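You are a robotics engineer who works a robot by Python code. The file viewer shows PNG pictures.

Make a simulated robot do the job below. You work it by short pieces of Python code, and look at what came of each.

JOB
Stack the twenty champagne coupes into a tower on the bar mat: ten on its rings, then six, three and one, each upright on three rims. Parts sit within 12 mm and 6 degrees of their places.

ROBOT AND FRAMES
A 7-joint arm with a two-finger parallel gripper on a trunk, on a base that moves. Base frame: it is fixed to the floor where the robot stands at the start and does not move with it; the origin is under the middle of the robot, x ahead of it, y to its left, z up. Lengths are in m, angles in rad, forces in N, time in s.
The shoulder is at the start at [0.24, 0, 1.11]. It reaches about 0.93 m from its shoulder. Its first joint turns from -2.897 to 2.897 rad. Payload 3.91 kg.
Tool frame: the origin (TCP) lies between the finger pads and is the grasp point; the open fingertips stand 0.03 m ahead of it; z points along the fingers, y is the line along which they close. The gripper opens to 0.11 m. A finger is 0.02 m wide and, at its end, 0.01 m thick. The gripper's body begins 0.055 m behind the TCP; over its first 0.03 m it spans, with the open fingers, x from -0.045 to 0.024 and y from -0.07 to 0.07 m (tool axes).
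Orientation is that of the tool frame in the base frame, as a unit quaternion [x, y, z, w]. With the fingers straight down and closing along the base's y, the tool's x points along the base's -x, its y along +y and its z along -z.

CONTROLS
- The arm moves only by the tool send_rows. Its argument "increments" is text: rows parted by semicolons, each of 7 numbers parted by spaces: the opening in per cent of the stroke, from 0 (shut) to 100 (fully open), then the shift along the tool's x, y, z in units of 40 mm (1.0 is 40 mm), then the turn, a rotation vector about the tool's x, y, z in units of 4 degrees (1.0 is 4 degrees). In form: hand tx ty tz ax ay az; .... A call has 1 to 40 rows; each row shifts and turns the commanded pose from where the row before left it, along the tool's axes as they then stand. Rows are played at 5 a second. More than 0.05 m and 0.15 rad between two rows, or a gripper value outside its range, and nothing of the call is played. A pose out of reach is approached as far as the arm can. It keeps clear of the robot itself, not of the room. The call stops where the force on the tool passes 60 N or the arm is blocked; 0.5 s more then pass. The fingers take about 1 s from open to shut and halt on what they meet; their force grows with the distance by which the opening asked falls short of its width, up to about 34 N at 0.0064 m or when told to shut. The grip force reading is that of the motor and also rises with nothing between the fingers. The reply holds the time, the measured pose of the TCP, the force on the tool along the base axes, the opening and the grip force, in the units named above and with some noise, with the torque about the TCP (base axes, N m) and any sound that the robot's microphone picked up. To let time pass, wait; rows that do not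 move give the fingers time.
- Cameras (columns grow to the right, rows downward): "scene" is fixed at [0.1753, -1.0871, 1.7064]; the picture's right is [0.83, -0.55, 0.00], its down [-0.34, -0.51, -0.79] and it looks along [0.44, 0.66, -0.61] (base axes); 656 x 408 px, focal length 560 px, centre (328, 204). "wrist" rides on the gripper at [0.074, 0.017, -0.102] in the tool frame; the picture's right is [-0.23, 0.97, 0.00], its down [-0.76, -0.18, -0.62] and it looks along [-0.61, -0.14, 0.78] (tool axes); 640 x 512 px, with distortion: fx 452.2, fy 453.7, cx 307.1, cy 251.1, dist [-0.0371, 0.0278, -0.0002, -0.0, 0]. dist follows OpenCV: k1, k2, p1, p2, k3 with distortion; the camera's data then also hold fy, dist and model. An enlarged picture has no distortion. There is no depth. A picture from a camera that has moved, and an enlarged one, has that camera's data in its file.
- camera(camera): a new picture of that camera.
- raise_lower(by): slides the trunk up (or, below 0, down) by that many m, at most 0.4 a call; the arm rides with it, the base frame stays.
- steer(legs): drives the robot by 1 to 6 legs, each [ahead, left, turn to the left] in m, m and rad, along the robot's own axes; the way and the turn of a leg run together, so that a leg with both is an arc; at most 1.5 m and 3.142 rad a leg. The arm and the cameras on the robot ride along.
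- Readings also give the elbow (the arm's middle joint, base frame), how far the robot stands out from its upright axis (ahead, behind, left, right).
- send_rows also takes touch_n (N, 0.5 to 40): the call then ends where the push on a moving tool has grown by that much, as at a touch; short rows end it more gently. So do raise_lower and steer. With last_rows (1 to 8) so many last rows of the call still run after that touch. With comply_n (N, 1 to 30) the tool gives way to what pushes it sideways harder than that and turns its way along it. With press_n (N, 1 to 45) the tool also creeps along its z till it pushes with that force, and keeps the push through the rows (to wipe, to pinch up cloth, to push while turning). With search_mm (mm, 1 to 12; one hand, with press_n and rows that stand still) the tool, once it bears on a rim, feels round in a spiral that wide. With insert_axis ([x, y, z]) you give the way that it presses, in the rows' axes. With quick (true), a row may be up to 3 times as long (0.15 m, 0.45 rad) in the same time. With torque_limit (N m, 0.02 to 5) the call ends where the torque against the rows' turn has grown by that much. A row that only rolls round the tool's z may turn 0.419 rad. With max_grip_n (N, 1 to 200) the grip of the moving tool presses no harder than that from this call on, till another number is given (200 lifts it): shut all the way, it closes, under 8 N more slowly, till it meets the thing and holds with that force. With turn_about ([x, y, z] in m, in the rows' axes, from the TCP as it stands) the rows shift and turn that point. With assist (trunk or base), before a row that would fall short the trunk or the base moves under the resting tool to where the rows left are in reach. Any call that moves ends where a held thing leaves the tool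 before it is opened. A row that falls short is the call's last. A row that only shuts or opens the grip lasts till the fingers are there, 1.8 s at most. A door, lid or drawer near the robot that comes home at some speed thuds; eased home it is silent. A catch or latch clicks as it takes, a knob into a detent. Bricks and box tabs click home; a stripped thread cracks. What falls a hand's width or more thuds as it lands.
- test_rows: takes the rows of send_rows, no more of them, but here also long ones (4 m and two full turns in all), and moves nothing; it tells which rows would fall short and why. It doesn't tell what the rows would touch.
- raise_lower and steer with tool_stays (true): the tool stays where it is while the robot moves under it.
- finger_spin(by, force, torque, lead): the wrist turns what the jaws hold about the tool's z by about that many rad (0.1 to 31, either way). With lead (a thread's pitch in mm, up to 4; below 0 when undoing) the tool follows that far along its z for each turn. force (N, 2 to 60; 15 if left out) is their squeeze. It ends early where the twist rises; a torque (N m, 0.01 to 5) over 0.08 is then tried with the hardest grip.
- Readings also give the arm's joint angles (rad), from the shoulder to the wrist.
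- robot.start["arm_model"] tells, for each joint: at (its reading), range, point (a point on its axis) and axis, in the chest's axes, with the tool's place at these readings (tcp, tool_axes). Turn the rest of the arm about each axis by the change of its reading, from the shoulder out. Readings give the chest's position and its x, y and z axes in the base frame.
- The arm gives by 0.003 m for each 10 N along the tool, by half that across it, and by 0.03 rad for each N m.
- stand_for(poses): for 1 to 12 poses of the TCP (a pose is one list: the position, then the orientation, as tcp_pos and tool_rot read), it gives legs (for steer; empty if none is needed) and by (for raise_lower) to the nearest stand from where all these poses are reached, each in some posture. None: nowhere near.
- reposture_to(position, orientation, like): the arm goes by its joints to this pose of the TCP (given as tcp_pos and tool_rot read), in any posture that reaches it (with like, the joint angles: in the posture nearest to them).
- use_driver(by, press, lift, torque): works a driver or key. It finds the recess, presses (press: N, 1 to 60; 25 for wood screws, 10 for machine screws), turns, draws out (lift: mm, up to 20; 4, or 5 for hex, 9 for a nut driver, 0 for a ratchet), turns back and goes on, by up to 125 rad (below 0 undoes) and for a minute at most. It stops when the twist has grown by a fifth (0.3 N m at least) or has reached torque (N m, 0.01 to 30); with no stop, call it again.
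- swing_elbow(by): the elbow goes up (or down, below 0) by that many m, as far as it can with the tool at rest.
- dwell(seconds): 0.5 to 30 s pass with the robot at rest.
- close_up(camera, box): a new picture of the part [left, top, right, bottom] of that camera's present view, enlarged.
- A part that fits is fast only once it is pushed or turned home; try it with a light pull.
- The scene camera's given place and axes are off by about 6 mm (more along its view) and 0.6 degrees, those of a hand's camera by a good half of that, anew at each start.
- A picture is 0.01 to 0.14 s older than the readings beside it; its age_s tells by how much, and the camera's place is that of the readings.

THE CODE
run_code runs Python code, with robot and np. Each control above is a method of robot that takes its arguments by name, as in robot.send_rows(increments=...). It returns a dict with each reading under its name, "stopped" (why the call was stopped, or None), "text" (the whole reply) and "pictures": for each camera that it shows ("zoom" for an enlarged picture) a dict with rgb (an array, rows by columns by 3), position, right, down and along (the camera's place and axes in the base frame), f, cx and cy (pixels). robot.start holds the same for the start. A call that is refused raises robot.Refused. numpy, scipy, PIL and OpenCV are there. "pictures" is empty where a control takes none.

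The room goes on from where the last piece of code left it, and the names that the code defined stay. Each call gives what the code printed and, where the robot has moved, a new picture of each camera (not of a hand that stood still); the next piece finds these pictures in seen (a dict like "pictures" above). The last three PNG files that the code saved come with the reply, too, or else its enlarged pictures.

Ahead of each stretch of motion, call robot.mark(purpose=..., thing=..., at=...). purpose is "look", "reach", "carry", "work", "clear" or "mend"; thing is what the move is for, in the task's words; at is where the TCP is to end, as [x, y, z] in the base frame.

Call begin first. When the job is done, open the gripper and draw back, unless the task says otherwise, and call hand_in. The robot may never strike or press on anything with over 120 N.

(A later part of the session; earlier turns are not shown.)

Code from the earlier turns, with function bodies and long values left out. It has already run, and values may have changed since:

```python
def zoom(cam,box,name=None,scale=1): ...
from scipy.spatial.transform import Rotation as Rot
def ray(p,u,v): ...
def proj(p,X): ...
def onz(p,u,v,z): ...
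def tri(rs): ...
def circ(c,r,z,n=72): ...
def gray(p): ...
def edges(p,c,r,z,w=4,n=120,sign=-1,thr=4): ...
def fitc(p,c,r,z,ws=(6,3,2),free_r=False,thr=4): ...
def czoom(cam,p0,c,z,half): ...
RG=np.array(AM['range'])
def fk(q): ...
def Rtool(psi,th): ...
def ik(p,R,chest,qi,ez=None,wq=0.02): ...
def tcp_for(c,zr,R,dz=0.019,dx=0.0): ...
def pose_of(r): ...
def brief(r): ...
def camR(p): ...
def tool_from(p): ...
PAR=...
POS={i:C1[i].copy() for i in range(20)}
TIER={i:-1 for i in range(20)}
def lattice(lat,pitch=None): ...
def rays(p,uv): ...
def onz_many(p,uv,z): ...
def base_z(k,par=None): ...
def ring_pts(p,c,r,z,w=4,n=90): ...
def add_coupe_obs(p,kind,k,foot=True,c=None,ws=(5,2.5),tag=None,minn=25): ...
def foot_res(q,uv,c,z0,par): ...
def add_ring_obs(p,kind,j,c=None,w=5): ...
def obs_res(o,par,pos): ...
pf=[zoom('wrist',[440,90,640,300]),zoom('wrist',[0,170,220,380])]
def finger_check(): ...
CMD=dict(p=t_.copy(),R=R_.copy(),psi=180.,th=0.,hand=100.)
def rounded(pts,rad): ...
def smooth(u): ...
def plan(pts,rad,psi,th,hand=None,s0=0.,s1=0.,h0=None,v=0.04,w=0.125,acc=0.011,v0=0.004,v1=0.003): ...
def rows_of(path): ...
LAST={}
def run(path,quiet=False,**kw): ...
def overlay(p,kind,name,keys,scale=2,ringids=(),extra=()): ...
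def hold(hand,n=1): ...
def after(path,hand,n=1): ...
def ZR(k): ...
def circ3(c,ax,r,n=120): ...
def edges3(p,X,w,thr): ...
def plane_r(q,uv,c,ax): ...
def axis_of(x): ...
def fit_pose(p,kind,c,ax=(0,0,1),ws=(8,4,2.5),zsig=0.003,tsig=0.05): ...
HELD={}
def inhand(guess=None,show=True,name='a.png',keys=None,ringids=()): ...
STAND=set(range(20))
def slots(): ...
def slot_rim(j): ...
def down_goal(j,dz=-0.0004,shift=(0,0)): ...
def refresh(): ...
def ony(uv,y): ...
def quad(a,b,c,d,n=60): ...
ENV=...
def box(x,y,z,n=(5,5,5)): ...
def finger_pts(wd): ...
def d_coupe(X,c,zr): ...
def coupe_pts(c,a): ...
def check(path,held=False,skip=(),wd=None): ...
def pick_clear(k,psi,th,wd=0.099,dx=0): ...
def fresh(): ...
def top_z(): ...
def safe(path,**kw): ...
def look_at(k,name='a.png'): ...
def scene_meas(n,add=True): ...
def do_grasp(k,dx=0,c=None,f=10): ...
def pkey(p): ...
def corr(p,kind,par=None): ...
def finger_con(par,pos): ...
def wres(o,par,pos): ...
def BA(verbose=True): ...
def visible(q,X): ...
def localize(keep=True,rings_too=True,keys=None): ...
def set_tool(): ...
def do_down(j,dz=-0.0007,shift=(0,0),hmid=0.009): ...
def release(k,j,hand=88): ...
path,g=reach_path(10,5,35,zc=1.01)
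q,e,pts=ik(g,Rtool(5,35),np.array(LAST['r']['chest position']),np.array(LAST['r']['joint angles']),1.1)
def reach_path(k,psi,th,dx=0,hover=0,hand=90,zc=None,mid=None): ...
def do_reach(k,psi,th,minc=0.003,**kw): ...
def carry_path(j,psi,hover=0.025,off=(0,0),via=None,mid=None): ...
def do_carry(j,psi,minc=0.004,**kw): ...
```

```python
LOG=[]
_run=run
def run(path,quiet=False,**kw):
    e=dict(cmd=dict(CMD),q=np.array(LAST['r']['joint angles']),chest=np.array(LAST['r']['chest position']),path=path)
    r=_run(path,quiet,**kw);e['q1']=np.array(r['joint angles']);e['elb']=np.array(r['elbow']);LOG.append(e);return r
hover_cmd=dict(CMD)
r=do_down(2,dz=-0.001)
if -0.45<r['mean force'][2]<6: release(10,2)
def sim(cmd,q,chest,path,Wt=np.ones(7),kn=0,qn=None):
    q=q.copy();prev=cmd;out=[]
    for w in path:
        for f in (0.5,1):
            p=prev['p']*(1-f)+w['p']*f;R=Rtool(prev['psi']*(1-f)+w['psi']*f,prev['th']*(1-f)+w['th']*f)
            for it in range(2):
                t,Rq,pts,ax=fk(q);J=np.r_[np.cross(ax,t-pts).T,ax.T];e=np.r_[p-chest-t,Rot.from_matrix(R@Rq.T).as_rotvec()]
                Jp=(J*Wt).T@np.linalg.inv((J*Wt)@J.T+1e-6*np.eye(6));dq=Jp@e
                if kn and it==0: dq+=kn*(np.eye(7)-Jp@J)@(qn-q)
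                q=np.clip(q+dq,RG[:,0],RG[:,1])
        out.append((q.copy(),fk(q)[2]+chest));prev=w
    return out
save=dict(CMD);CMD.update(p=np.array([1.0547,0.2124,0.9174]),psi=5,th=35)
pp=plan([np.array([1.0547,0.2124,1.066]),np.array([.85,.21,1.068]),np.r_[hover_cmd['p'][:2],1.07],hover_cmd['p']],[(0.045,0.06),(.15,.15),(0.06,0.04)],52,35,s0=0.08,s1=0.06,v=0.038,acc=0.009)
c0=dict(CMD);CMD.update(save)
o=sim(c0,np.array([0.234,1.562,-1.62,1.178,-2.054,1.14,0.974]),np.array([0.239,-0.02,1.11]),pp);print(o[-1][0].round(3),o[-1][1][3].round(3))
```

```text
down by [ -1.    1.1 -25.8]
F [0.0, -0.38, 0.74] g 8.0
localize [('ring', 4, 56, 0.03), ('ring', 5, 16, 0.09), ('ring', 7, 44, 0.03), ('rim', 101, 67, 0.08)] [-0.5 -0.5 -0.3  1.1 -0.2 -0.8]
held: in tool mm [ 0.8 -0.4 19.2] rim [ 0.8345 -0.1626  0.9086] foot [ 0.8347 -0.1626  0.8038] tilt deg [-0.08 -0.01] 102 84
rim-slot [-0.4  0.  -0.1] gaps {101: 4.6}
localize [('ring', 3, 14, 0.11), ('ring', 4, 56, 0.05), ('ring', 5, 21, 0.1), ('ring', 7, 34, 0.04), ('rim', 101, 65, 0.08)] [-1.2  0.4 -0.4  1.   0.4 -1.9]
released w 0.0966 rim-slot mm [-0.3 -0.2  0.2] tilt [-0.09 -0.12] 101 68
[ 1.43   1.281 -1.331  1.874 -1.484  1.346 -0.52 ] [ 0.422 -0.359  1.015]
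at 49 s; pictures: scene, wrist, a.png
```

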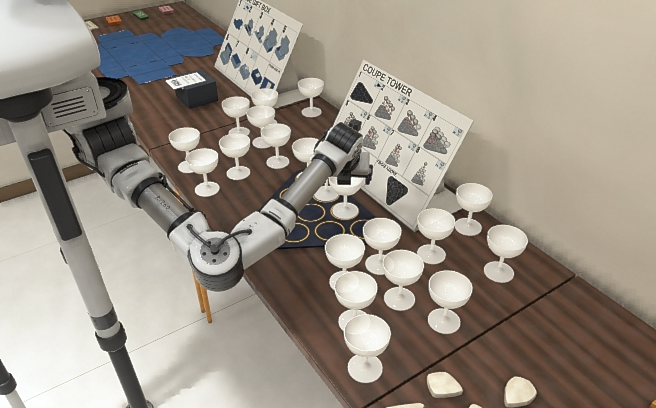

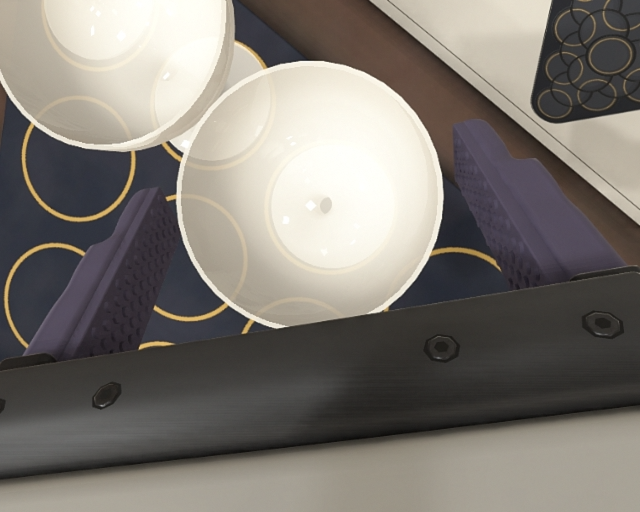

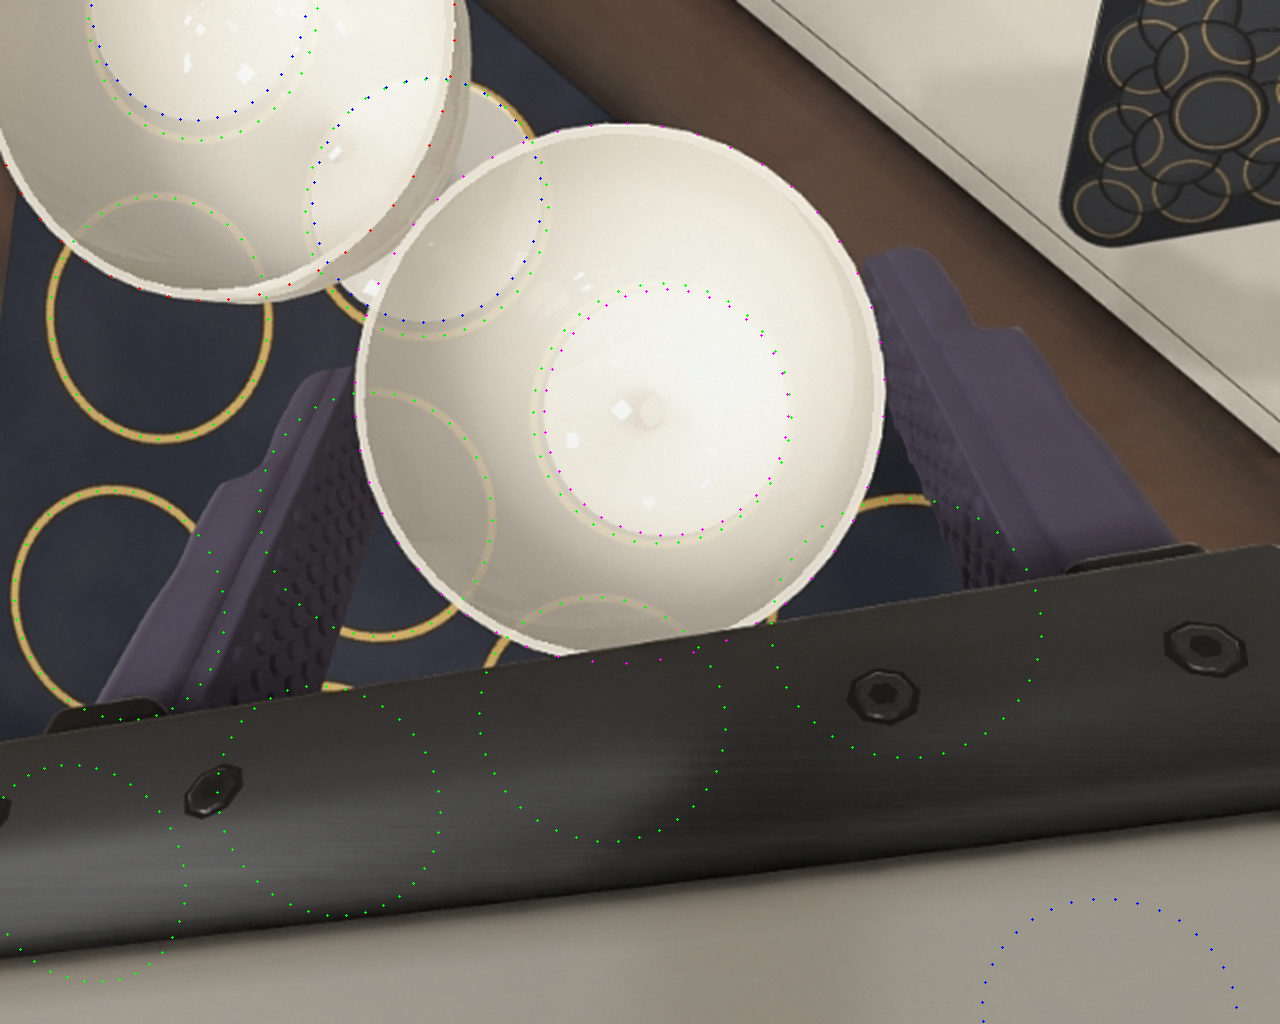

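```python
def arm_clear(o):
    best=(9,);
    for i,(q,pts) in enumerate(o):
        for n,a,b,rad in (('upper',pts[1],pts[3],0.06),('elbow',pts[3],pts[3],0.085),('fore',pts[3],pts[5],0.055),('wrist',pts[5],pts[5],0.07)):
            X=np.linspace(a,b,12);d=[(ENV.query(X)[0].min()-rad,'env')]
            d+=[(np.where(X[:,0]>0.42,X[:,2]-PAR['zt'],1).min()-rad,'table')]
            for k in STAND:
                r_=np.maximum(np.linalg.norm(X[:,:2]-POS[k],axis=1)-0.042,0);h=np.maximum(X[:,2]-ZR(k),0);d.append((np.hypot(r_,h).min()-rad,k))
            m=min(d,key=lambda x:x[0])
            if m[0]<best[0]: best=(round(float(m[0]),3),n,m[1],i)
    Q=np.array([x[0] for x in o]);lim=np.minimum(Q-RG[:,0],RG[:,1]-Q).min(0)
    return best,(int(lim.argmin())+1,round(float(lim.min()),2))
def safe(path,**kw):
    c=check(path,**kw);t=robot.test_rows(increments=rows_of(path))['text']
    o=sim(CMD,np.array(LAST['r']['joint angles']),np.array(LAST['r']['chest position']),path);a=arm_clear(o)
    print(len(path),'rows',c,'arm',a,'elb->',o[-1][1][3].round(3),t)
    assert t.startswith('every row'),t
    assert a[0][0]>0.025,a
    return c
def rehearse(PL,q=None,chest=None,full=False):
    sv=(dict(CMD),set(STAND),dict(POS),dict(HELD),dict(TIER))
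    q=np.array(LAST['r']['joint angles']) if q is None else q;chest=np.array(LAST['r']['chest position']) if chest is None else chest
    def go(path,tag,held):
        nonlocal q
        o=sim(CMD,q,chest,path);c=check(path,held=held) if full else {}
        w=path[-1];err=np.linalg.norm(fk(o[-1][0])[0]+chest-w['p'])
        print(tag,len(path),arm_clear(o),'elb',o[-1][1][3].round(2),'q4',o[-1][0][3].round(2),'err',round(err,4),{k:(v[0],v[2]) for k,v in c.items() if v[0]<0.02})
        q=o[-1][0];CMD.update(p=w['p'],psi=w['psi'],th=w['th'],R=Rtool(w['psi'],w['th']),hand=w['hand'])
    try:
        for s in PL:
            CMD['hand']=s.get('h0',88)
            path,g=reach_path(s['k'],s['pp'],s['th'],dx=s.get('dx',0),**s.get('rk',{}));go(path,'reach %d'%s['k'],False)
            STAND.discard(s['k']);CMD['hand']=0;HELD.update(c=np.array([s.get('dx',0),0,0.019]),a=CMD['R'].T@[0,0,1.])
            path,g=carry_path(s['j'],s['ps'],**s.get('ck',{}));go(path,'   to %d'%s['j'],True)
            go([dict(p=g,psi=CMD['psi'],th=CMD['th'],hand=0)],'   down',False) if False else None
            o=sim(CMD,q,chest,[dict(p=g,psi=CMD['psi'],th=CMD['th'],hand=0)]);q=o[-1][0];CMD['p']=g
            n=100+s['j'];POS[n]=slots()[s['j']][0];TIER[n]=slots()[s['j']][1];STAND.add(n)
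    finally:
        for d,v in zip((CMD,STAND,POS,HELD,TIER),sv): d.clear();d.update(v)
BA()
PL=[dict(k=9,pp=25,th=40,j=3,ps=52,rk=dict(mid=(0.87,0.2)),ck=dict(mid=(0.84,0.2))),
    dict(k=7,pp=25,th=20,j=4,ps=5),dict(k=6,pp=45,th=0,j=5,ps=30,dx=0.005),dict(k=5,pp=30,th=0,j=6,ps=30,dx=0.005),
    dict(k=4,pp=15,th=0,j=7,ps=5),dict(k=2,pp=30,th=0,j=8,ps=30,dx=0.005),dict(k=0,pp=15,th=0,j=9,ps=5),dict(k=1,pp=30,th=0,j=10,ps=20),
    dict(k=17,pp=-45,th=20,j=11,ps=-50),dict(k=16,pp=-50,th=20,j=12,ps=-50),dict(k=13,pp=-15,th=0,j=14,ps=-5),dict(k=14,pp=-30,th=0,j=13,ps=-30,dx=0.005),
    dict(k=12,pp=-25,th=0,j=15,ps=-5),dict(k=15,pp=-30,th=10,j=16,ps=-20),dict(k=11,pp=-50,th=15,j=17,ps=-50),dict(k=19,pp=-35,th=45,j=18,ps=-5),dict(k=18,pp=-10,th=40,j=19,ps=-10,rk=dict(mid=(0.85,-0.4,1.15)))]
rehearse(PL)
```

```text
cost 65.6 nobs 84 dw [ 1.3  0.1  0.   0.2 -4.2 -2.6] ds [ 2.3  2.6  9.5 -1.6 -7.4  0.8]
lat [ 0.8333 -0.1185  0.0065  0.0869] [0.5 0.5 1.4 0.1] {'zt': 0.7969, 'H': 0.1048, 'Rr': 0.042, 'Rf': 0.033, 'tf': 0.002, 'tm': 0.0071, 'rr': 0.0351}
reach 9 23 ((0.101, 'elbow', 100, 22), (4, 0.49)) elb [ 0.7  -0.    1.07] q4 1.07 err 0.0 {}
   to 3 32 ((0.101, 'fore', 13, 31), (4, 0.44)) elb [ 0.41 -0.35  0.98] q4 1.67 err 0.0 {}
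reach 7 24 ((0.089, 'fore', 13, 0), (6, 0.46)) elb [ 0.7  -0.01  1.08] q4 1.43 err 0.0 {}
   to 4 25 ((0.108, 'elbow', 13, 24), (6, 0.17)) elb [ 0.5  -0.33  1.02] q4 2.35 err 0.0 {}
reach 6 18 ((0.087, 'elbow', 104, 17), (6, 0.2)) elb [0.7  0.   1.08] q4 1.47 err 0.0 {}
   to 5 27 ((0.091, 'elbow', 104, 0), (6, 0.0)) elb [ 0.49 -0.34  1.04] q4 2.07 err 0.0 {}
reach 5 18 ((0.085, 'elbow', 105, 17), (6, 0.07)) elb [ 0.69 -0.08  1.08] q4 1.58 err 0.0 {}
   to 6 26 ((0.089, 'elbow', 105, 0), (6, 0.0)) elb [ 0.44 -0.36  1.05] q4 1.96 err 0.0 {}
reach 4 18 ((0.083, 'elbow', 106, 17), (6, 0.07)) elb [ 0.66 -0.18  1.06] q4 1.83 err 0.0 {}
   to 7 21 ((0.086, 'elbow', 106, 0), (6, 0.0)) elb [ 0.47 -0.35  1.03] q4 2.33 err 0.0 {}
reach 2 16 ((0.075, 'elbow', 106, 15), (6, 0.05)) elb [ 0.65 -0.2   1.05] q4 2.22 err 0.0 {}
   to 8 22 ((0.078, 'elbow', 106, 0), (6, 0.0)) elb [ 0.4  -0.37  1.04] q4 2.26 err 0.0 {}
reach 0 17 ((0.108, 'elbow', 108, 16), (4, 0.04)) elb [ 0.64 -0.22  1.1 ] q4 2.52 err 0.0 {}
   to 9 21 ((0.111, 'elbow', 108, 0), (6, 0.0)) elb [ 0.38 -0.37  1.02] q4 2.52 err 0.0 {}
reach 1 18 ((0.108, 'elbow', 107, 17), (4, 0.01)) elb [ 0.69 -0.08  1.1 ] q4 2.25 err 0.0 {}
   to 10 20 ((0.112, 'elbow', 107, 0), (6, 0.0)) elb [ 0.59 -0.28  1.11] q4 1.84 err 0.0 {}
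reach 17 20 ((0.117, 'fore', 13, 19), (6, 0.0)) elb [ 0.5  -0.33  1.05] q4 1.3 err 0.0 {}
   to 11 23 ((0.122, 'fore', 13, 0), (6, 0.0)) elb [ 0.53 -0.32  1.15] q4 2.02 err 0.0 {}
reach 16 21 ((0.136, 'fore', 12, 20), (6, 0.08)) elb [ 0.42 -0.37  1.07] q4 1.15 err 0.0 {}
   to 12 24 ((0.142, 'fore', 12, 0), (6, 0.06)) elb [ 0.48 -0.35  1.15] q4 1.96 err 0.0 {}
reach 13 16 ((0.12, 'wrist', 112, 15), (6, 0.13)) elb [ 0.34 -0.38  1.05] q4 1.83 err 0.0 {}
   to 14 21 ((0.125, 'wrist', 112, 0), (6, 0.0)) elb [ 0.45 -0.36  1.15] q4 2.01 err 0.0 {}
reach 14 16 ((0.089, 'wrist', 112, 15), (6, 0.1)) elb [ 0.43 -0.37  1.08] q4 1.55 err 0.0 {}
   to 13 22 ((0.095, 'wrist', 112, 0), (6, 0.06)) elb [ 0.5  -0.34  1.18] q4 2.1 err 0.0 {}
reach 12 20 ((0.154, 'wrist', 12, 19), (6, 0.09)) elb [ 0.3  -0.38  1.07] q4 1.63 err 0.0 {}
   to 15 24 ((0.172, 'wrist', 11, 0), (6, 0.01)) elb [ 0.41 -0.37  1.18] q4 2.28 err 0.0 {}
reach 15 19 ((0.151, 'wrist', 15, 18), (6, 0.17)) elb [ 0.38 -0.38  1.08] q4 1.46 err 0.0 {}
   to 16 21 ((0.175, 'wrist', 112, 0), (6, 0.18)) elb [ 0.51 -0.31  1.25] q4 1.89 err 0.0 {}
reach 11 23 ((0.147, 'wrist', 11, 22), (6, 0.16)) elb [ 0.24 -0.36  1.06] q4 1.59 err 0.0 {}
   to 17 27 ((0.172, 'wrist', 116, 26), (6, 0.04)) elb [ 0.47 -0.33  1.26] q4 1.86 err 0.0 {}
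reach 19 21 ((0.113, 'fore', 112, 20), (6, 0.17)) elb [ 0.53 -0.32  1.08] q4 0.87 err 0.0 {}
   to 18 28 ((0.115, 'fore', 112, 0), (4, 0.07)) elb [ 0.31 -0.37  1.21] q4 2.5 err 0.0 {}
reach 18 23 ((0.052, 'fore', 112, 22), (4, 0.03)) elb [ 0.56 -0.3   1.07] q4 0.98 err 0.0 {}
   to 19 22 ((0.055, 'fore', 112, 0), (2, 0.18)) elb [ 0.39 -0.34  1.28] q4 2.1 err 0.0 {}
at 49 s; pictures: none, as the robot has not moved
```

```python
q=np.array(LAST['r']['joint angles']);ch=np.array(LAST['r']['chest position']);print(LAST['r']['elbow'],ch,LAST['r']['trunk travel left (down, up)'])
q2,e,pts=ik(CMD['p'],CMD['R'],ch,q,1.14);print(q2.round(2),e,pts[3])
rehearse(PL,q2,ch)
```

```text
[0.4161, -0.3543, 0.9981] [ 0.2386 -0.0199  1.1149] [-0.63, 0.052]
[ 1.46  1.65 -1.69  1.88 -1.17  0.91 -0.64] 9.539113579397276e-08 [ 0.41328375 -0.37290458  1.13980183]
reach 9 23 ((0.106, 'wrist', 7, 22), (2, 0.07)) elb [0.7  0.01 1.16] q4 1.07 err 0.0 {}
   to 3 32 ((0.113, 'wrist', 7, 0), (2, 0.0)) elb [ 0.39 -0.38  1.09] q4 1.67 err 0.0 {}
reach 7 24 ((0.117, 'wrist', 14, 0), (2, 0.14)) elb [0.69 0.   1.21] q4 1.43 err 0.0 {}
   to 4 25 ((0.148, 'wrist', 6, 0), (2, 0.0)) elb [ 0.48 -0.31  1.27] q4 2.35 err 0.0 {}
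reach 6 18 ((0.151, 'wrist', 104, 0), (2, 0.09)) elb [0.69 0.01 1.19] q4 1.47 err 0.0 {}
   to 5 27 ((0.168, 'wrist', 5, 0), (2, 0.11)) elb [ 0.47 -0.34  1.21] q4 2.07 err 0.0 {}
reach 5 18 ((0.154, 'wrist', 5, 17), (2, 0.23)) elb [ 0.69 -0.07  1.19] q4 1.58 err 0.0 {}
   to 6 26 ((0.174, 'wrist', 4, 0), (2, 0.16)) elb [ 0.43 -0.37  1.17] q4 1.96 err 0.0 {}
reach 4 18 ((0.154, 'wrist', 4, 17), (2, 0.28)) elb [ 0.65 -0.18  1.19] q4 1.83 err 0.0 {}
   to 7 21 ((0.171, 'wrist', 100, 0), (2, 0.19)) elb [ 0.45 -0.35  1.19] q4 2.33 err 0.0 {}
reach 2 16 ((0.154, 'wrist', 2, 15), (4, 0.23)) elb [ 0.64 -0.2   1.19] q4 2.22 err 0.0 {}
   to 8 22 ((0.169, 'wrist', 0, 0), (6, 0.21)) elb [ 0.39 -0.38  1.11] q4 2.26 err 0.0 {}
reach 0 17 ((0.154, 'wrist', 0, 16), (4, 0.04)) elb [ 0.63 -0.22  1.19] q4 2.52 err 0.0 {}
   to 9 21 ((0.178, 'wrist', 1, 0), (4, 0.04)) elb [ 0.37 -0.38  1.06] q4 2.52 err 0.0 {}
reach 1 18 ((0.142, 'elbow', 107, 17), (4, 0.01)) elb [ 0.69 -0.08  1.14] q4 2.25 err 0.0 {}
   to 10 20 ((0.146, 'elbow', 107, 0), (6, 0.08)) elb [ 0.58 -0.29  1.14] q4 1.84 err 0.0 {}
reach 17 20 ((0.13, 'fore', 13, 19), (6, 0.08)) elb [ 0.5  -0.34  1.07] q4 1.3 err 0.0 {}
   to 11 23 ((0.135, 'fore', 13, 0), (6, 0.0)) elb [ 0.53 -0.32  1.15] q4 2.02 err 0.0 {}
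reach 16 21 ((0.136, 'fore', 12, 20), (6, 0.08)) elb [ 0.42 -0.37  1.07] q4 1.15 err 0.0 {}
   to 12 24 ((0.142, 'fore', 12, 0), (6, 0.06)) elb [ 0.48 -0.35  1.15] q4 1.96 err 0.0 {}
reach 13 16 ((0.12, 'wrist', 112, 15), (6, 0.13)) elb [ 0.34 -0.38  1.05] q4 1.83 err 0.0 {}
   to 14 21 ((0.125, 'wrist', 112, 0), (6, 0.0)) elb [ 0.45 -0.36  1.15] q4 2.01 err 0.0 {}
reach 14 16 ((0.089, 'wrist', 112, 15), (6, 0.1)) elb [ 0.43 -0.37  1.08] q4 1.55 err 0.0 {}
   to 13 22 ((0.095, 'wrist', 112, 0), (6, 0.06)) elb [ 0.5  -0.34  1.18] q4 2.1 err 0.0 {}
reach 12 20 ((0.154, 'wrist', 12, 19), (6, 0.09)) elb [ 0.3  -0.38  1.07] q4 1.63 err 0.0 {}
   to 15 24 ((0.172, 'wrist', 11, 0), (6, 0.01)) elb [ 0.41 -0.37  1.18] q4 2.28 err 0.0 {}
reach 15 19 ((0.151, 'wrist', 15, 18), (6, 0.17)) elb [ 0.38 -0.38  1.08] q4 1.46 err 0.0 {}
   to 16 21 ((0.175, 'wrist', 112, 0), (6, 0.18)) elb [ 0.51 -0.31  1.25] q4 1.89 err 0.0 {}
reach 11 23 ((0.147, 'wrist', 11, 22), (6, 0.16)) elb [ 0.24 -0.36  1.06] q4 1.59 err 0.0 {}
   to 17 27 ((0.172, 'wrist', 116, 26), (6, 0.04)) elb [ 0.47 -0.33  1.26] q4 1.86 err 0.0 {}
reach 19 21 ((0.113, 'fore', 112, 20), (6, 0.17)) elb [ 0.53 -0.32  1.08] q4 0.87 err 0.0 {}
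   to 18 28 ((0.115, 'fore', 112, 0), (4, 0.07)) elb [ 0.31 -0.37  1.22] q4 2.5 err 0.0 {}
reach 18 23 ((0.052, 'fore', 112, 22), (4, 0.03)) elb [ 0.56 -0.3   1.07] q4 0.98 err 0.0 {}
   to 19 22 ((0.055, 'fore', 112, 0), (2, 0.18)) elb [ 0.39 -0.34  1.28] q4 2.1 err 0.0 {}
at 49 s; pictures: none, as the robot has not moved
```

```python
sv=CMD['p'].copy();CMD['p']=sv+[0,0,0.05]
rehearse(PL[:9],q,ch+[0,0,0.05]);CMD['p']=sv
```

```text
reach 9 23 ((0.106, 'wrist', 7, 22), (4, 0.49)) elb [0.69 0.   1.09] q4 1.04 err 0.0 {}
   to 3 32 ((0.113, 'wrist', 7, 0), (4, 0.4)) elb [ 0.4  -0.35  1.02] q4 1.66 err 0.0 {}
reach 7 24 ((0.106, 'fore', 13, 0), (6, 0.51)) elb [ 0.69 -0.01  1.1 ] q4 1.42 err 0.0 {}
   to 4 25 ((0.133, 'elbow', 100, 0), (4, 0.22)) elb [ 0.49 -0.33  1.05] q4 2.35 err 0.0 {}
reach 6 18 ((0.108, 'elbow', 104, 17), (4, 0.22)) elb [0.69 0.   1.1 ] q4 1.47 err 0.0 {}
   to 5 27 ((0.111, 'elbow', 104, 0), (6, 0.0)) elb [ 0.48 -0.33  1.05] q4 2.07 err 0.0 {}
reach 5 18 ((0.089, 'elbow', 104, 17), (6, 0.07)) elb [ 0.69 -0.07  1.08] q4 1.58 err 0.0 {}
   to 6 26 ((0.092, 'elbow', 104, 0), (6, 0.0)) elb [ 0.44 -0.35  1.06] q4 1.97 err 0.0 {}
reach 4 18 ((0.081, 'elbow', 106, 17), (6, 0.06)) elb [ 0.65 -0.18  1.06] q4 1.82 err 0.0 {}
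   to 7 21 ((0.084, 'elbow', 106, 0), (6, 0.0)) elb [ 0.46 -0.34  1.04] q4 2.34 err 0.0 {}
reach 2 16 ((0.082, 'elbow', 106, 15), (6, 0.05)) elb [ 0.63 -0.2   1.05] q4 2.21 err 0.0 {}
   to 8 22 ((0.084, 'elbow', 106, 0), (6, 0.0)) elb [ 0.39 -0.36  1.05] q4 2.27 err 0.0 {}
reach 0 17 ((0.066, 'elbow', 108, 16), (4, 0.02)) elb [ 0.62 -0.22  1.05] q4 2.52 err 0.0 {}
   to 9 21 ((0.068, 'elbow', 108, 0), (6, 0.0)) elb [ 0.36 -0.36  1.03] q4 2.53 err 0.0 {}
reach 1 18 ((0.081, 'elbow', 107, 17), (4, 0.0)) elb [ 0.68 -0.08  1.07] q4 2.24 err 0.0 {}
   to 10 20 ((0.084, 'elbow', 107, 0), (6, 0.0)) elb [ 0.59 -0.28  1.12] q4 1.89 err 0.0 {}
reach 17 20 ((0.126, 'fore', 13, 19), (6, 0.0)) elb [ 0.5  -0.33  1.06] q4 1.28 err 0.0 {}
   to 11 23 ((0.131, 'fore', 13, 0), (6, 0.0)) elb [ 0.53 -0.32  1.15] q4 2.06 err 0.0 {}
at 49 s; pictures: none, as the robot has not moved
```

```python
print([(ps,*np.round(pick_clear(9,ps,40),3).tolist()) for ps in (15,25,35)])
c=do_reach(9,25,40,mid=(0.87,0.2))
assert np.linalg.norm(c-np.r_[POS[9],ZR(9)])<0.005
add_coupe_obs(LAST['w'],'w',9,c=LAST['c'][:2])
do_grasp(9)
do_carry(3,52,mid=(0.84,0.2))
```

```text
[(15, 0.073, 0.061), (25, 0.065, 0.052), (35, 0.059, 0.045)]
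23 rows {'finger-env': (0.0523, 22, None), 'finger': (0.0055, 1, 102), 'body-env': (0.0617, 22, None), 'body': (0.0322, 22, 7)} arm ((0.101, 'elbow', 100, 22), (4, 0.49)) elb-> [ 0.697 -0.004  1.067] every row is in reach
stop None t 53.8 tcp [1.0391, 0.338, 0.917] F [0.1, 0.0, -0.9] w 0.0998 g 0.0 q [0.052, 1.426, -1.456, 1.066, -2.164, 1.023, 0.672] elb [0.6952, -0.002, 1.0715] chest [0.2392, -0.0192, 1.1165]
   err mm [ 0.7  1.2 -1. ] mrad [0.9 2.6 6.2]
seen 9 rim-model mm [ 1.2  1.4 -0.6] in tool [ 0.7  0.2 19.1] tilt [-0.01 -0.02] 104 113
grasp w 0.0833 g 6.5 F [-0.11, 0.0, -0.17] corr [0.5 0.1 1. ]
held: in tool mm [ 1.  -0.4 19.4] rim [1.0498 0.3428 0.902 ] foot [1.0497 0.3429 0.7972] tilt deg [ 0.03 -0.07] 106 114
32 rows {'finger-env': (0.0555, 4, None), 'finger': (0.0261, 31, 102), 'body-env': (0.0615, 4, None), 'body': (0.0343, 0, 7), 'held-env': (0.0486, 3, None), 'held': (0.0094, 31, 102)} arm ((0.102, 'fore', 13, 31), (4, 0.43)) elb-> [ 0.408 -0.347  0.979] every row is in reach
stop None t 62.4 tcp [0.83, -0.2621, 0.9488] F [0.6, 0.4, -0.8] w 0.0833 g 5.8 q [1.445, 1.138, -1.155, 1.67, -1.489, 1.503, -0.773] elb [0.4168, -0.3464, 0.974] chest [0.2388, -0.0191, 1.1109]
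   err mm [-0.4 -1.3 -0.2] mrad [ 0.   3.3 -2.6]
localize [('ring', 4, 24, 0.03), ('ring', 5, 49, 0.06), ('ring', 6, 19, 0.07), ('ring', 7, 41, 0.07), ('ring', 8, 39, 0.06), ('ring', 9, 14, 0.08), ('rim', 102, 88, 0.07)] [ 1.2  0.3 -0.1 -0.3 -0.3  0.1]
held: in tool mm [ 0.9 -0.4 19.4] rim [ 0.8363 -0.2523  0.9334] foot [ 0.8368 -0.2518  0.8286] tilt deg [-0.28 -0.28] 93 109
rim-slot [ 0.8 -1.1 24.6]
at 62 s; pictures: scene, wrist, a.png
```

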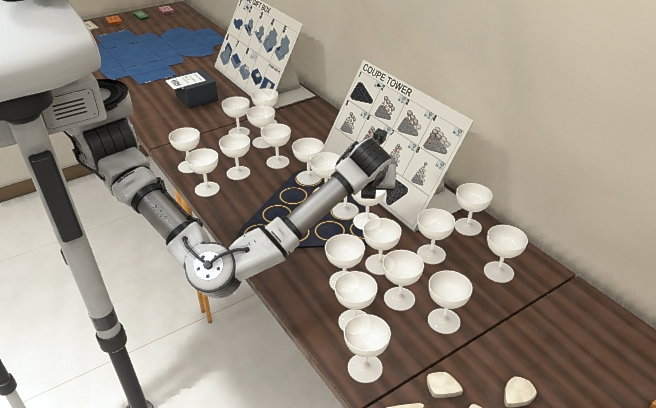

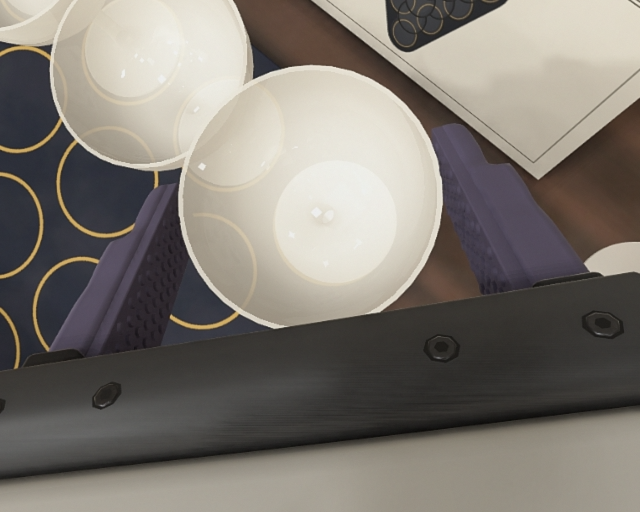

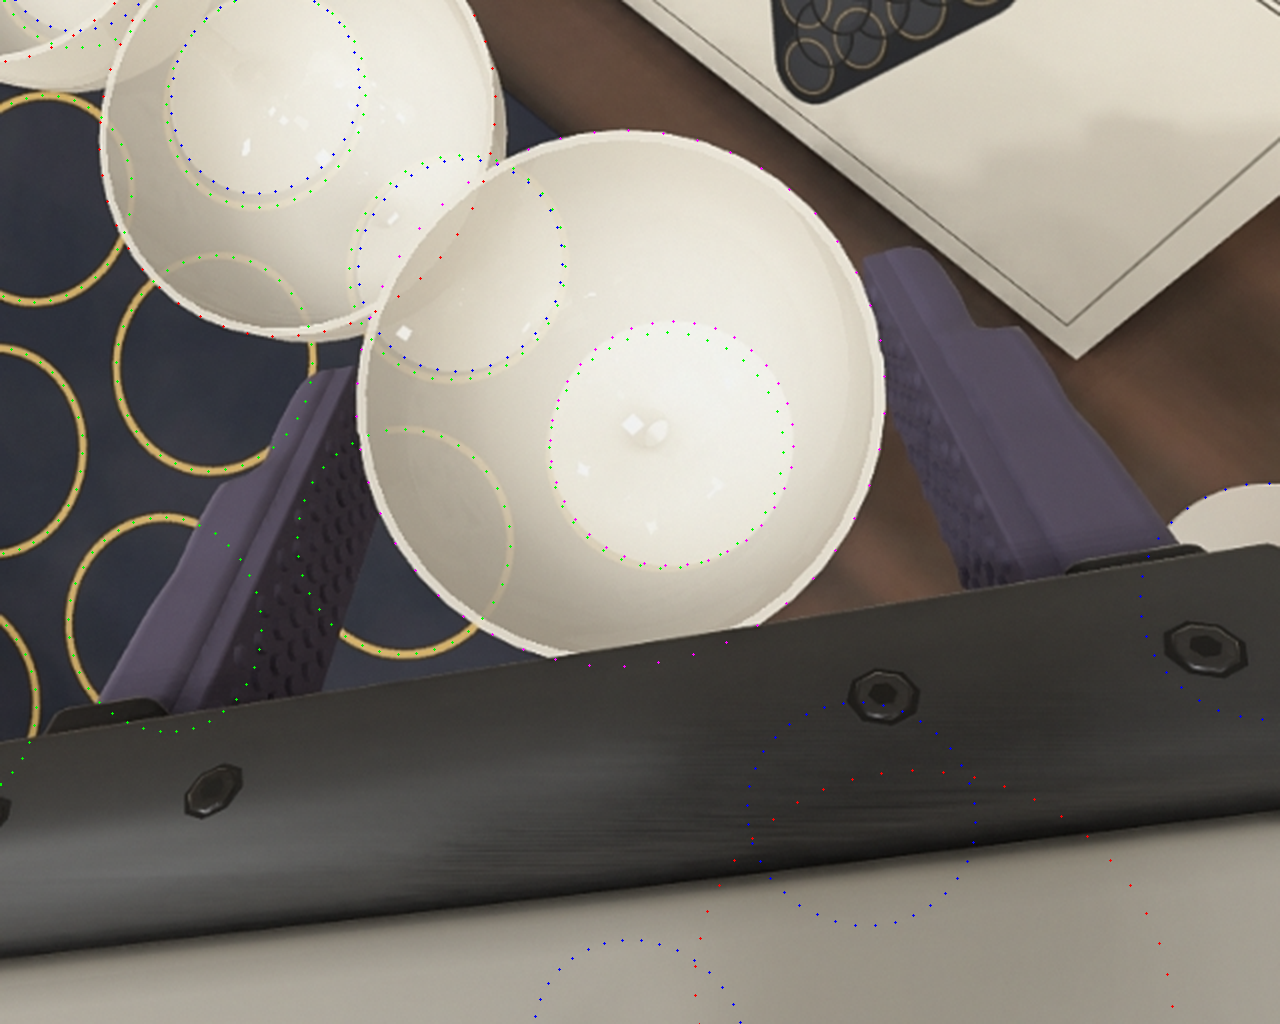

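```python
def put(k,j,hand=88,**kw):
    r=do_down(j,dz=kw.pop('dz',-0.001),**kw)
    assert -0.45<r['mean force'][2]<7 and np.linalg.norm((HELD['cw']-slot_rim(j))[:2]-kw.get('shift',0))<0.003
    release(k,j,hand)
def get(k,psi,th,dx=0,f=12,**kw):
    print('pick clearance',np.round(pick_clear(k,psi,th,dx=dx,wd=kw.get('hand',90)*0.0011),4))
    c=do_reach(k,psi,th,dx=dx,**kw)
    assert np.linalg.norm(c-np.r_[POS[k],ZR(k)])<0.005 and LAST['n'][0]>50
    add_coupe_obs(LAST['w'],'w',k,c=LAST['c'][:2])
    do_grasp(k,dx=dx,f=f)
put(9,3)
get(7,22,20)
do_carry(4,5)
```

```text
down by [ -1.1   0.9 -25.6]
F [0.4, 0.24, 0.16] g 6.4
localize [('ring', 5, 60, 0.05), ('ring', 6, 18, 0.03), ('ring', 7, 15, 0.04), ('ring', 8, 38, 0.05), ('rim', 102, 81, 0.1)] [-1.1 -1.   0.  -0.4  1.4 -1.3]
held: in tool mm [ 0.9 -0.4 19.4] rim [ 0.8348 -0.2512  0.9084] foot [ 0.8352 -0.2509  0.8036] tilt deg [-0.21 -0.18] 105 72
rim-slot [-0.7 -0.  -0.4] gaps {102: 4.5}
localize [('ring', 5, 54, 0.05), ('ring', 6, 25, 0.03), ('ring', 7, 15, 0.04), ('ring', 8, 32, 0.05), ('rim', 102, 80, 0.12)] [-1.1 -1.  -0.  -0.3  1.3 -1.3]
released w 0.0965 rim-slot mm [-0.3  0.2 -0.5] tilt [-0.01 -0.08] 105 72
pick clearance [0.0379 0.1185]
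24 rows {'finger-env': (0.0972, 0, None), 'finger': (0.0058, 0, 103), 'body-env': (0.1455, 0, None), 'body': (0.0365, 0, 14)} arm ((0.087, 'fore', 13, 0), (6, 0.44)) elb-> [ 0.699 -0.012  1.076] every row is in reach
stop None t 70.4 tcp [0.8827, 0.3547, 0.9215] F [0.1, -0.2, 0.0] w 0.0995 g 0.0 q [0.072, 1.477, -1.443, 1.417, -1.967, 1.478, 0.944] elb [0.6993, -0.013, 1.0785] chest [0.24, -0.0206, 1.1081]
   err mm [1.3 0.6 1.8] mrad [-0.1  0.8  1.7]
seen 7 rim-model mm [1.  0.4 0.1] in tool [-0.9  0.1 20.5] tilt [-0.07 -0.09] 114 89
grasp w 0.0824 g 10.2 F [-0.13, -0.32, 0.08] corr [-0.2 -0.2 -1.8]
held: in tool mm [-0.9 -0.4 20.4] rim [0.8886 0.3578 0.9018] foot [0.8889 0.3577 0.797 ] tilt deg [-0.16  0.03] 112 120
25 rows {'finger-env': (0.123, 0, None), 'finger': (0.0266, 24, 101), 'body-env': (0.1693, 0, None), 'body': (0.0565, 0, 5), 'held-env': (0.1071, 0, None), 'held': (0.0096, 24, 101)} arm ((0.102, 'elbow', 13, 24), (6, 0.15)) elb-> [ 0.508 -0.328  1.019] every row is in reach
stop None t 77.8 tcp [0.7527, -0.0312, 0.9542] F [-0.9, 0.3, -0.9] w 0.0824 g 10.2 q [1.21, 1.501, -1.426, 2.34, -1.82, 1.539, 1.019] elb [0.4985, -0.3456, 1.089] chest [0.2389, -0.0198, 1.1095]
   err mm [0.9 0.5 0.2] mrad [ 1.5 -1.8  3.8]
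localize [('ring', 5, 52, 0.04), ('ring', 6, 43, 0.04), ('ring', 7, 16, 0.05), ('ring', 8, 34, 0.03), ('rim', 100, 70, 0.07), ('rim', 101, 54, 0.04)] [-0.3 -0.2 -0.  -0.6  0.5  0.1]
held: in tool mm [-0.8 -0.4 20.4] rim [ 0.758  -0.0302  0.9339] foot [ 0.7584 -0.0303  0.8292] tilt deg [-0.21  0.04] 117 112
rim-slot [ 0.6  0.2 25.2]
at 78 s; pictures: scene, wrist, a.png
```

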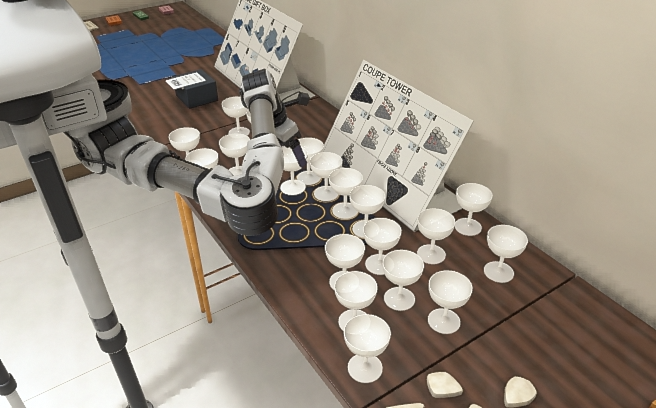

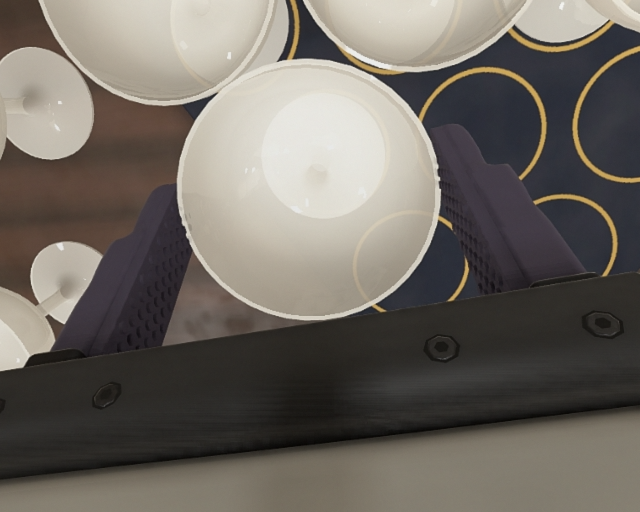

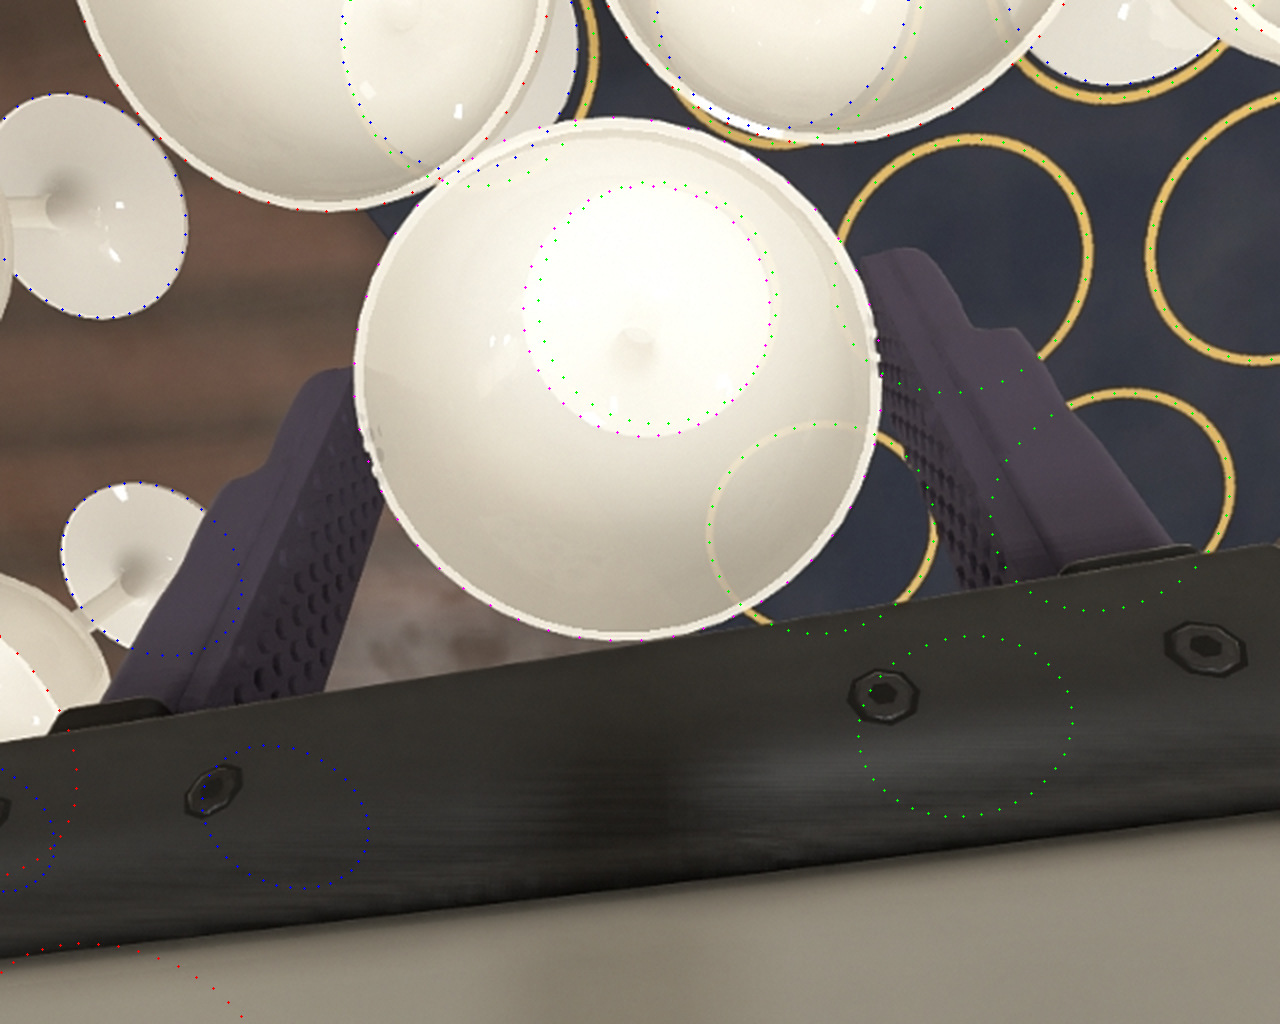

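```python
put(7,4)
t,R=tool_from(pf[0]);qq=corr(pf[0],'w',dict(PAR,dp={}))
for uv in [(363,120),(408,107),(470,98),(500,112),(610,245),(710,247),(840,390),(1020,560)]:
    o,d=ray(qq,uv[0]/1.6-.5,uv[1]/1.6-.5);o=R.T@(o-t);d=R.T@d;print(uv,((o+d*(0.01-o[0])/d[0]-[0,0.055,0])*1e3).round(1))
def place_clear(j,psi,dx,wd,dz=0.019):
    R=Rtool(psi,0);s=slot_rim(j);p=tcp_for(s[:2],s[2],R,dx=dx,dz=dz);X=np.concatenate([box((-.01,.01),(s_*wd/2,s_*(wd/2+.0105)),(0.012,.03),(5,3,19)) for s_ in (1,-1)])@R.T+p
    return {m:round(d_coupe(X,POS[m],ZR(m)).min()*1e3,1) for m in STAND if np.linalg.norm(POS[m]-s[:2])<0.1}
for dx in (0,0.005,0.006,0.007):
    print(dx,[place_clear(5,30.4,dx,wd) for wd in (0.083,0.088,0.090)])
```

```text
down by [ -0.8  -0.2 -26.2]
F [0.25, 0.31, -0.98] g 10.0
F [0.31, -0.49, 2.2]
localize [('ring', 0, 12, 0.07), ('ring', 5, 55, 0.05), ('ring', 6, 29, 0.03), ('ring', 8, 21, 0.02), ('rim', 100, 56, 0.07), ('rim', 101, 44, 0.05)] [ 0.1 -0.1  0.1  0.7  0.8  1.5]
held: in tool mm [-0.8 -0.4 20.4] rim [ 0.757  -0.0305  0.9084] foot [ 0.7572 -0.0306  0.8036] tilt deg [-0.1   0.04] 117 89
rim-slot [-0.4 -0.1 -0.4] gaps {100: 5.7, 101: 5.1}
localize [('ring', 0, 12, 0.08), ('ring', 5, 55, 0.05), ('ring', 6, 29, 0.02), ('ring', 7, 22, 0.04), ('ring', 8, 14, 0.04), ('rim', 100, 55, 0.06), ('rim', 101, 44, 0.05)] [ 1.3 -0.5  0.1 -2.4 -0.8  0.4]
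released w 0.0964 rim-slot mm [-0.3 -0.2 -0.3] tilt [-0.06 -0.02] 120 70
(363, 120) [10.  -0.  29.7]
(408, 107) [10.   3.6 30.3]
(470, 98) [10.   8.  29.6]
(500, 112) [10.   9.1 26.2]
(610, 245) [10.   8.6  4.1]
(710, 247) [10.  13.7  1.5]
(840, 390) [ 10.   13.3 -16.1]
(1020, 560) [ 10.   13.8 -32.4]
0 [{101: np.float64(47.3), 102: np.float64(-0.0), 104: np.float64(-0.1)}, {101: np.float64(48.5), 102: np.float64(-1.4), 104: np.float64(-1.5)}, {101: np.float64(49.0), 102: np.float64(-2.0), 104: np.float64(-2.0)}]
0.005 [{101: np.float64(51.7), 102: np.float64(4.1), 104: np.float64(4.1)}, {101: np.float64(52.9), 102: np.float64(2.8), 104: np.float64(2.8)}, {101: np.float64(53.3), 102: np.float64(2.3), 104: np.float64(2.3)}]
0.006 [{101: np.float64(52.6), 102: np.float64(5.0), 104: np.float64(4.9)}, {101: np.float64(53.8), 102: np.float64(3.7), 104: np.float64(3.6)}, {101: np.float64(54.2), 102: np.float64(3.2), 104: np.float64(3.2)}]
0.007 [{101: np.float64(53.5), 102: np.float64(5.8), 104: np.float64(5.8)}, {101: np.float64(54.7), 102: np.float64(4.6), 104: np.float64(4.5)}, {101: np.float64(55.1), 102: np.float64(4.1), 104: np.float64(4.0)}]
at 82 s; pictures: scene, wrist, a.png
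```

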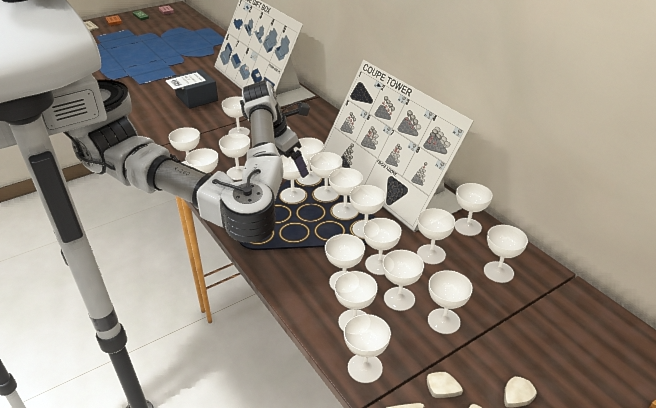

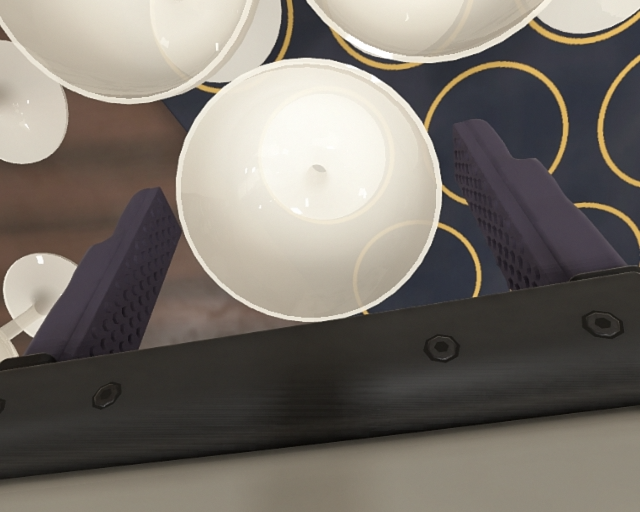

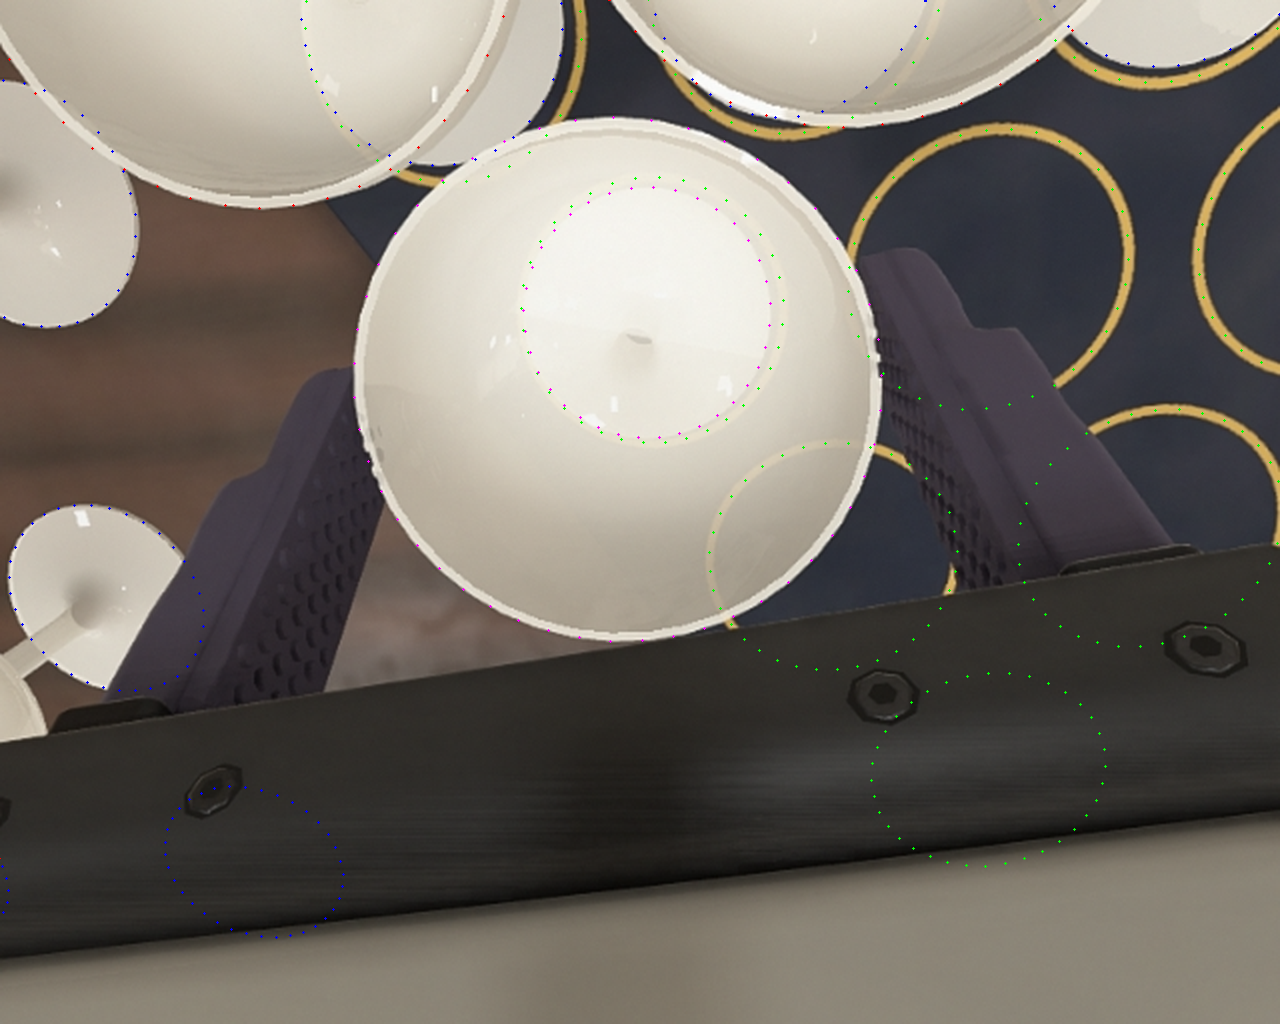

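```python
print([(ps,round(pick_clear(6,ps,0,dx=0.0055)[0],4)) for ps in (45,55,60,70)])
get(6,60,0,dx=0.0055,f=12)
do_carry(5,30.4)
```

```text
[(45, np.float64(-0.0008)), (55, np.float64(0.0053)), (60, np.float64(0.0095)), (70, np.float64(0.019))]
pick clearance [0.0095 0.1806]
19 rows {'finger-env': (0.186, 8, None), 'finger': (0.006, 0, 104), 'body-env': (0.1806, 18, None), 'body': (0.0618, 0, 104)} arm ((0.12, 'elbow', 104, 18), (4, 0.22)) elb-> [0.7   0.    1.112] every row is in reach
stop None t 86.0 tcp [0.7862, 0.3521, 0.9217] F [-0.3, -0.6, 0.0] w 0.1012 g 0.0 q [0.042, 1.581, -1.538, 1.47, -1.56, 1.604, 0.377] elb [0.7007, 0.0002, 1.1124] chest [0.2388, -0.0198, 1.1094]
   err mm [1.  0.4 2. ] mrad [1.5 4.2 5.5]
seen 6 rim-model mm [ 0.1 -0.2  0.7] in tool [ 4.5 -0.4 20.2] tilt [-0.   -0.06] 119 85
grasp w 0.0834 g 10.1 F [-0.09, -0.23, -0.06] corr [-0.9 -0.6 -2. ]
held: in tool mm [ 4.6 -0.4 20.4] rim [0.7879 0.356  0.9024] foot [0.7879 0.3561 0.7976] tilt deg [-0.01 -0.07] 120 85
27 rows {'finger-env': (0.1899, 26, None), 'finger': (0.0127, 0, 5), 'body-env': (0.1771, 26, None), 'body': (0.0763, 0, 5), 'held-env': (0.1472, 26, None), 'held': (0.0093, 26, 104)} arm ((0.125, 'elbow', 104, 0), (6, 0.09)) elb-> [ 0.485 -0.349  1.077] every row is in reach
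stop None t 93.6 tcp [0.7568, -0.1208, 0.9539] F [-0.6, -0.5, -1.3] w 0.0834 g 9.9 q [1.271, 1.66, -1.494, 2.056, -1.454, 1.597, 0.258] elb [0.478, -0.351, 1.1485] chest [0.2392, -0.0206, 1.1116]
   err mm [1.2 1.  0.6] mrad [1.1 1.6 1. ]
localize [('ring', 6, 16, 0.07), ('ring', 9, 43, 0.03), ('rim', 102, 60, 0.04), ('rim', 104, 65, 0.05)] [ 0.8 -0.   0.1  1.  -0.1  1.1]
held: in tool mm [ 4.6 -0.4 20.3] rim [ 0.76   -0.1179  0.9344] foot [ 0.7603 -0.1179  0.8296] tilt deg [-0.15 -0.01] 116 95
rim-slot [ 2.1  1.  25.6]
at 94 s; pictures: scene, wrist, a.png
```

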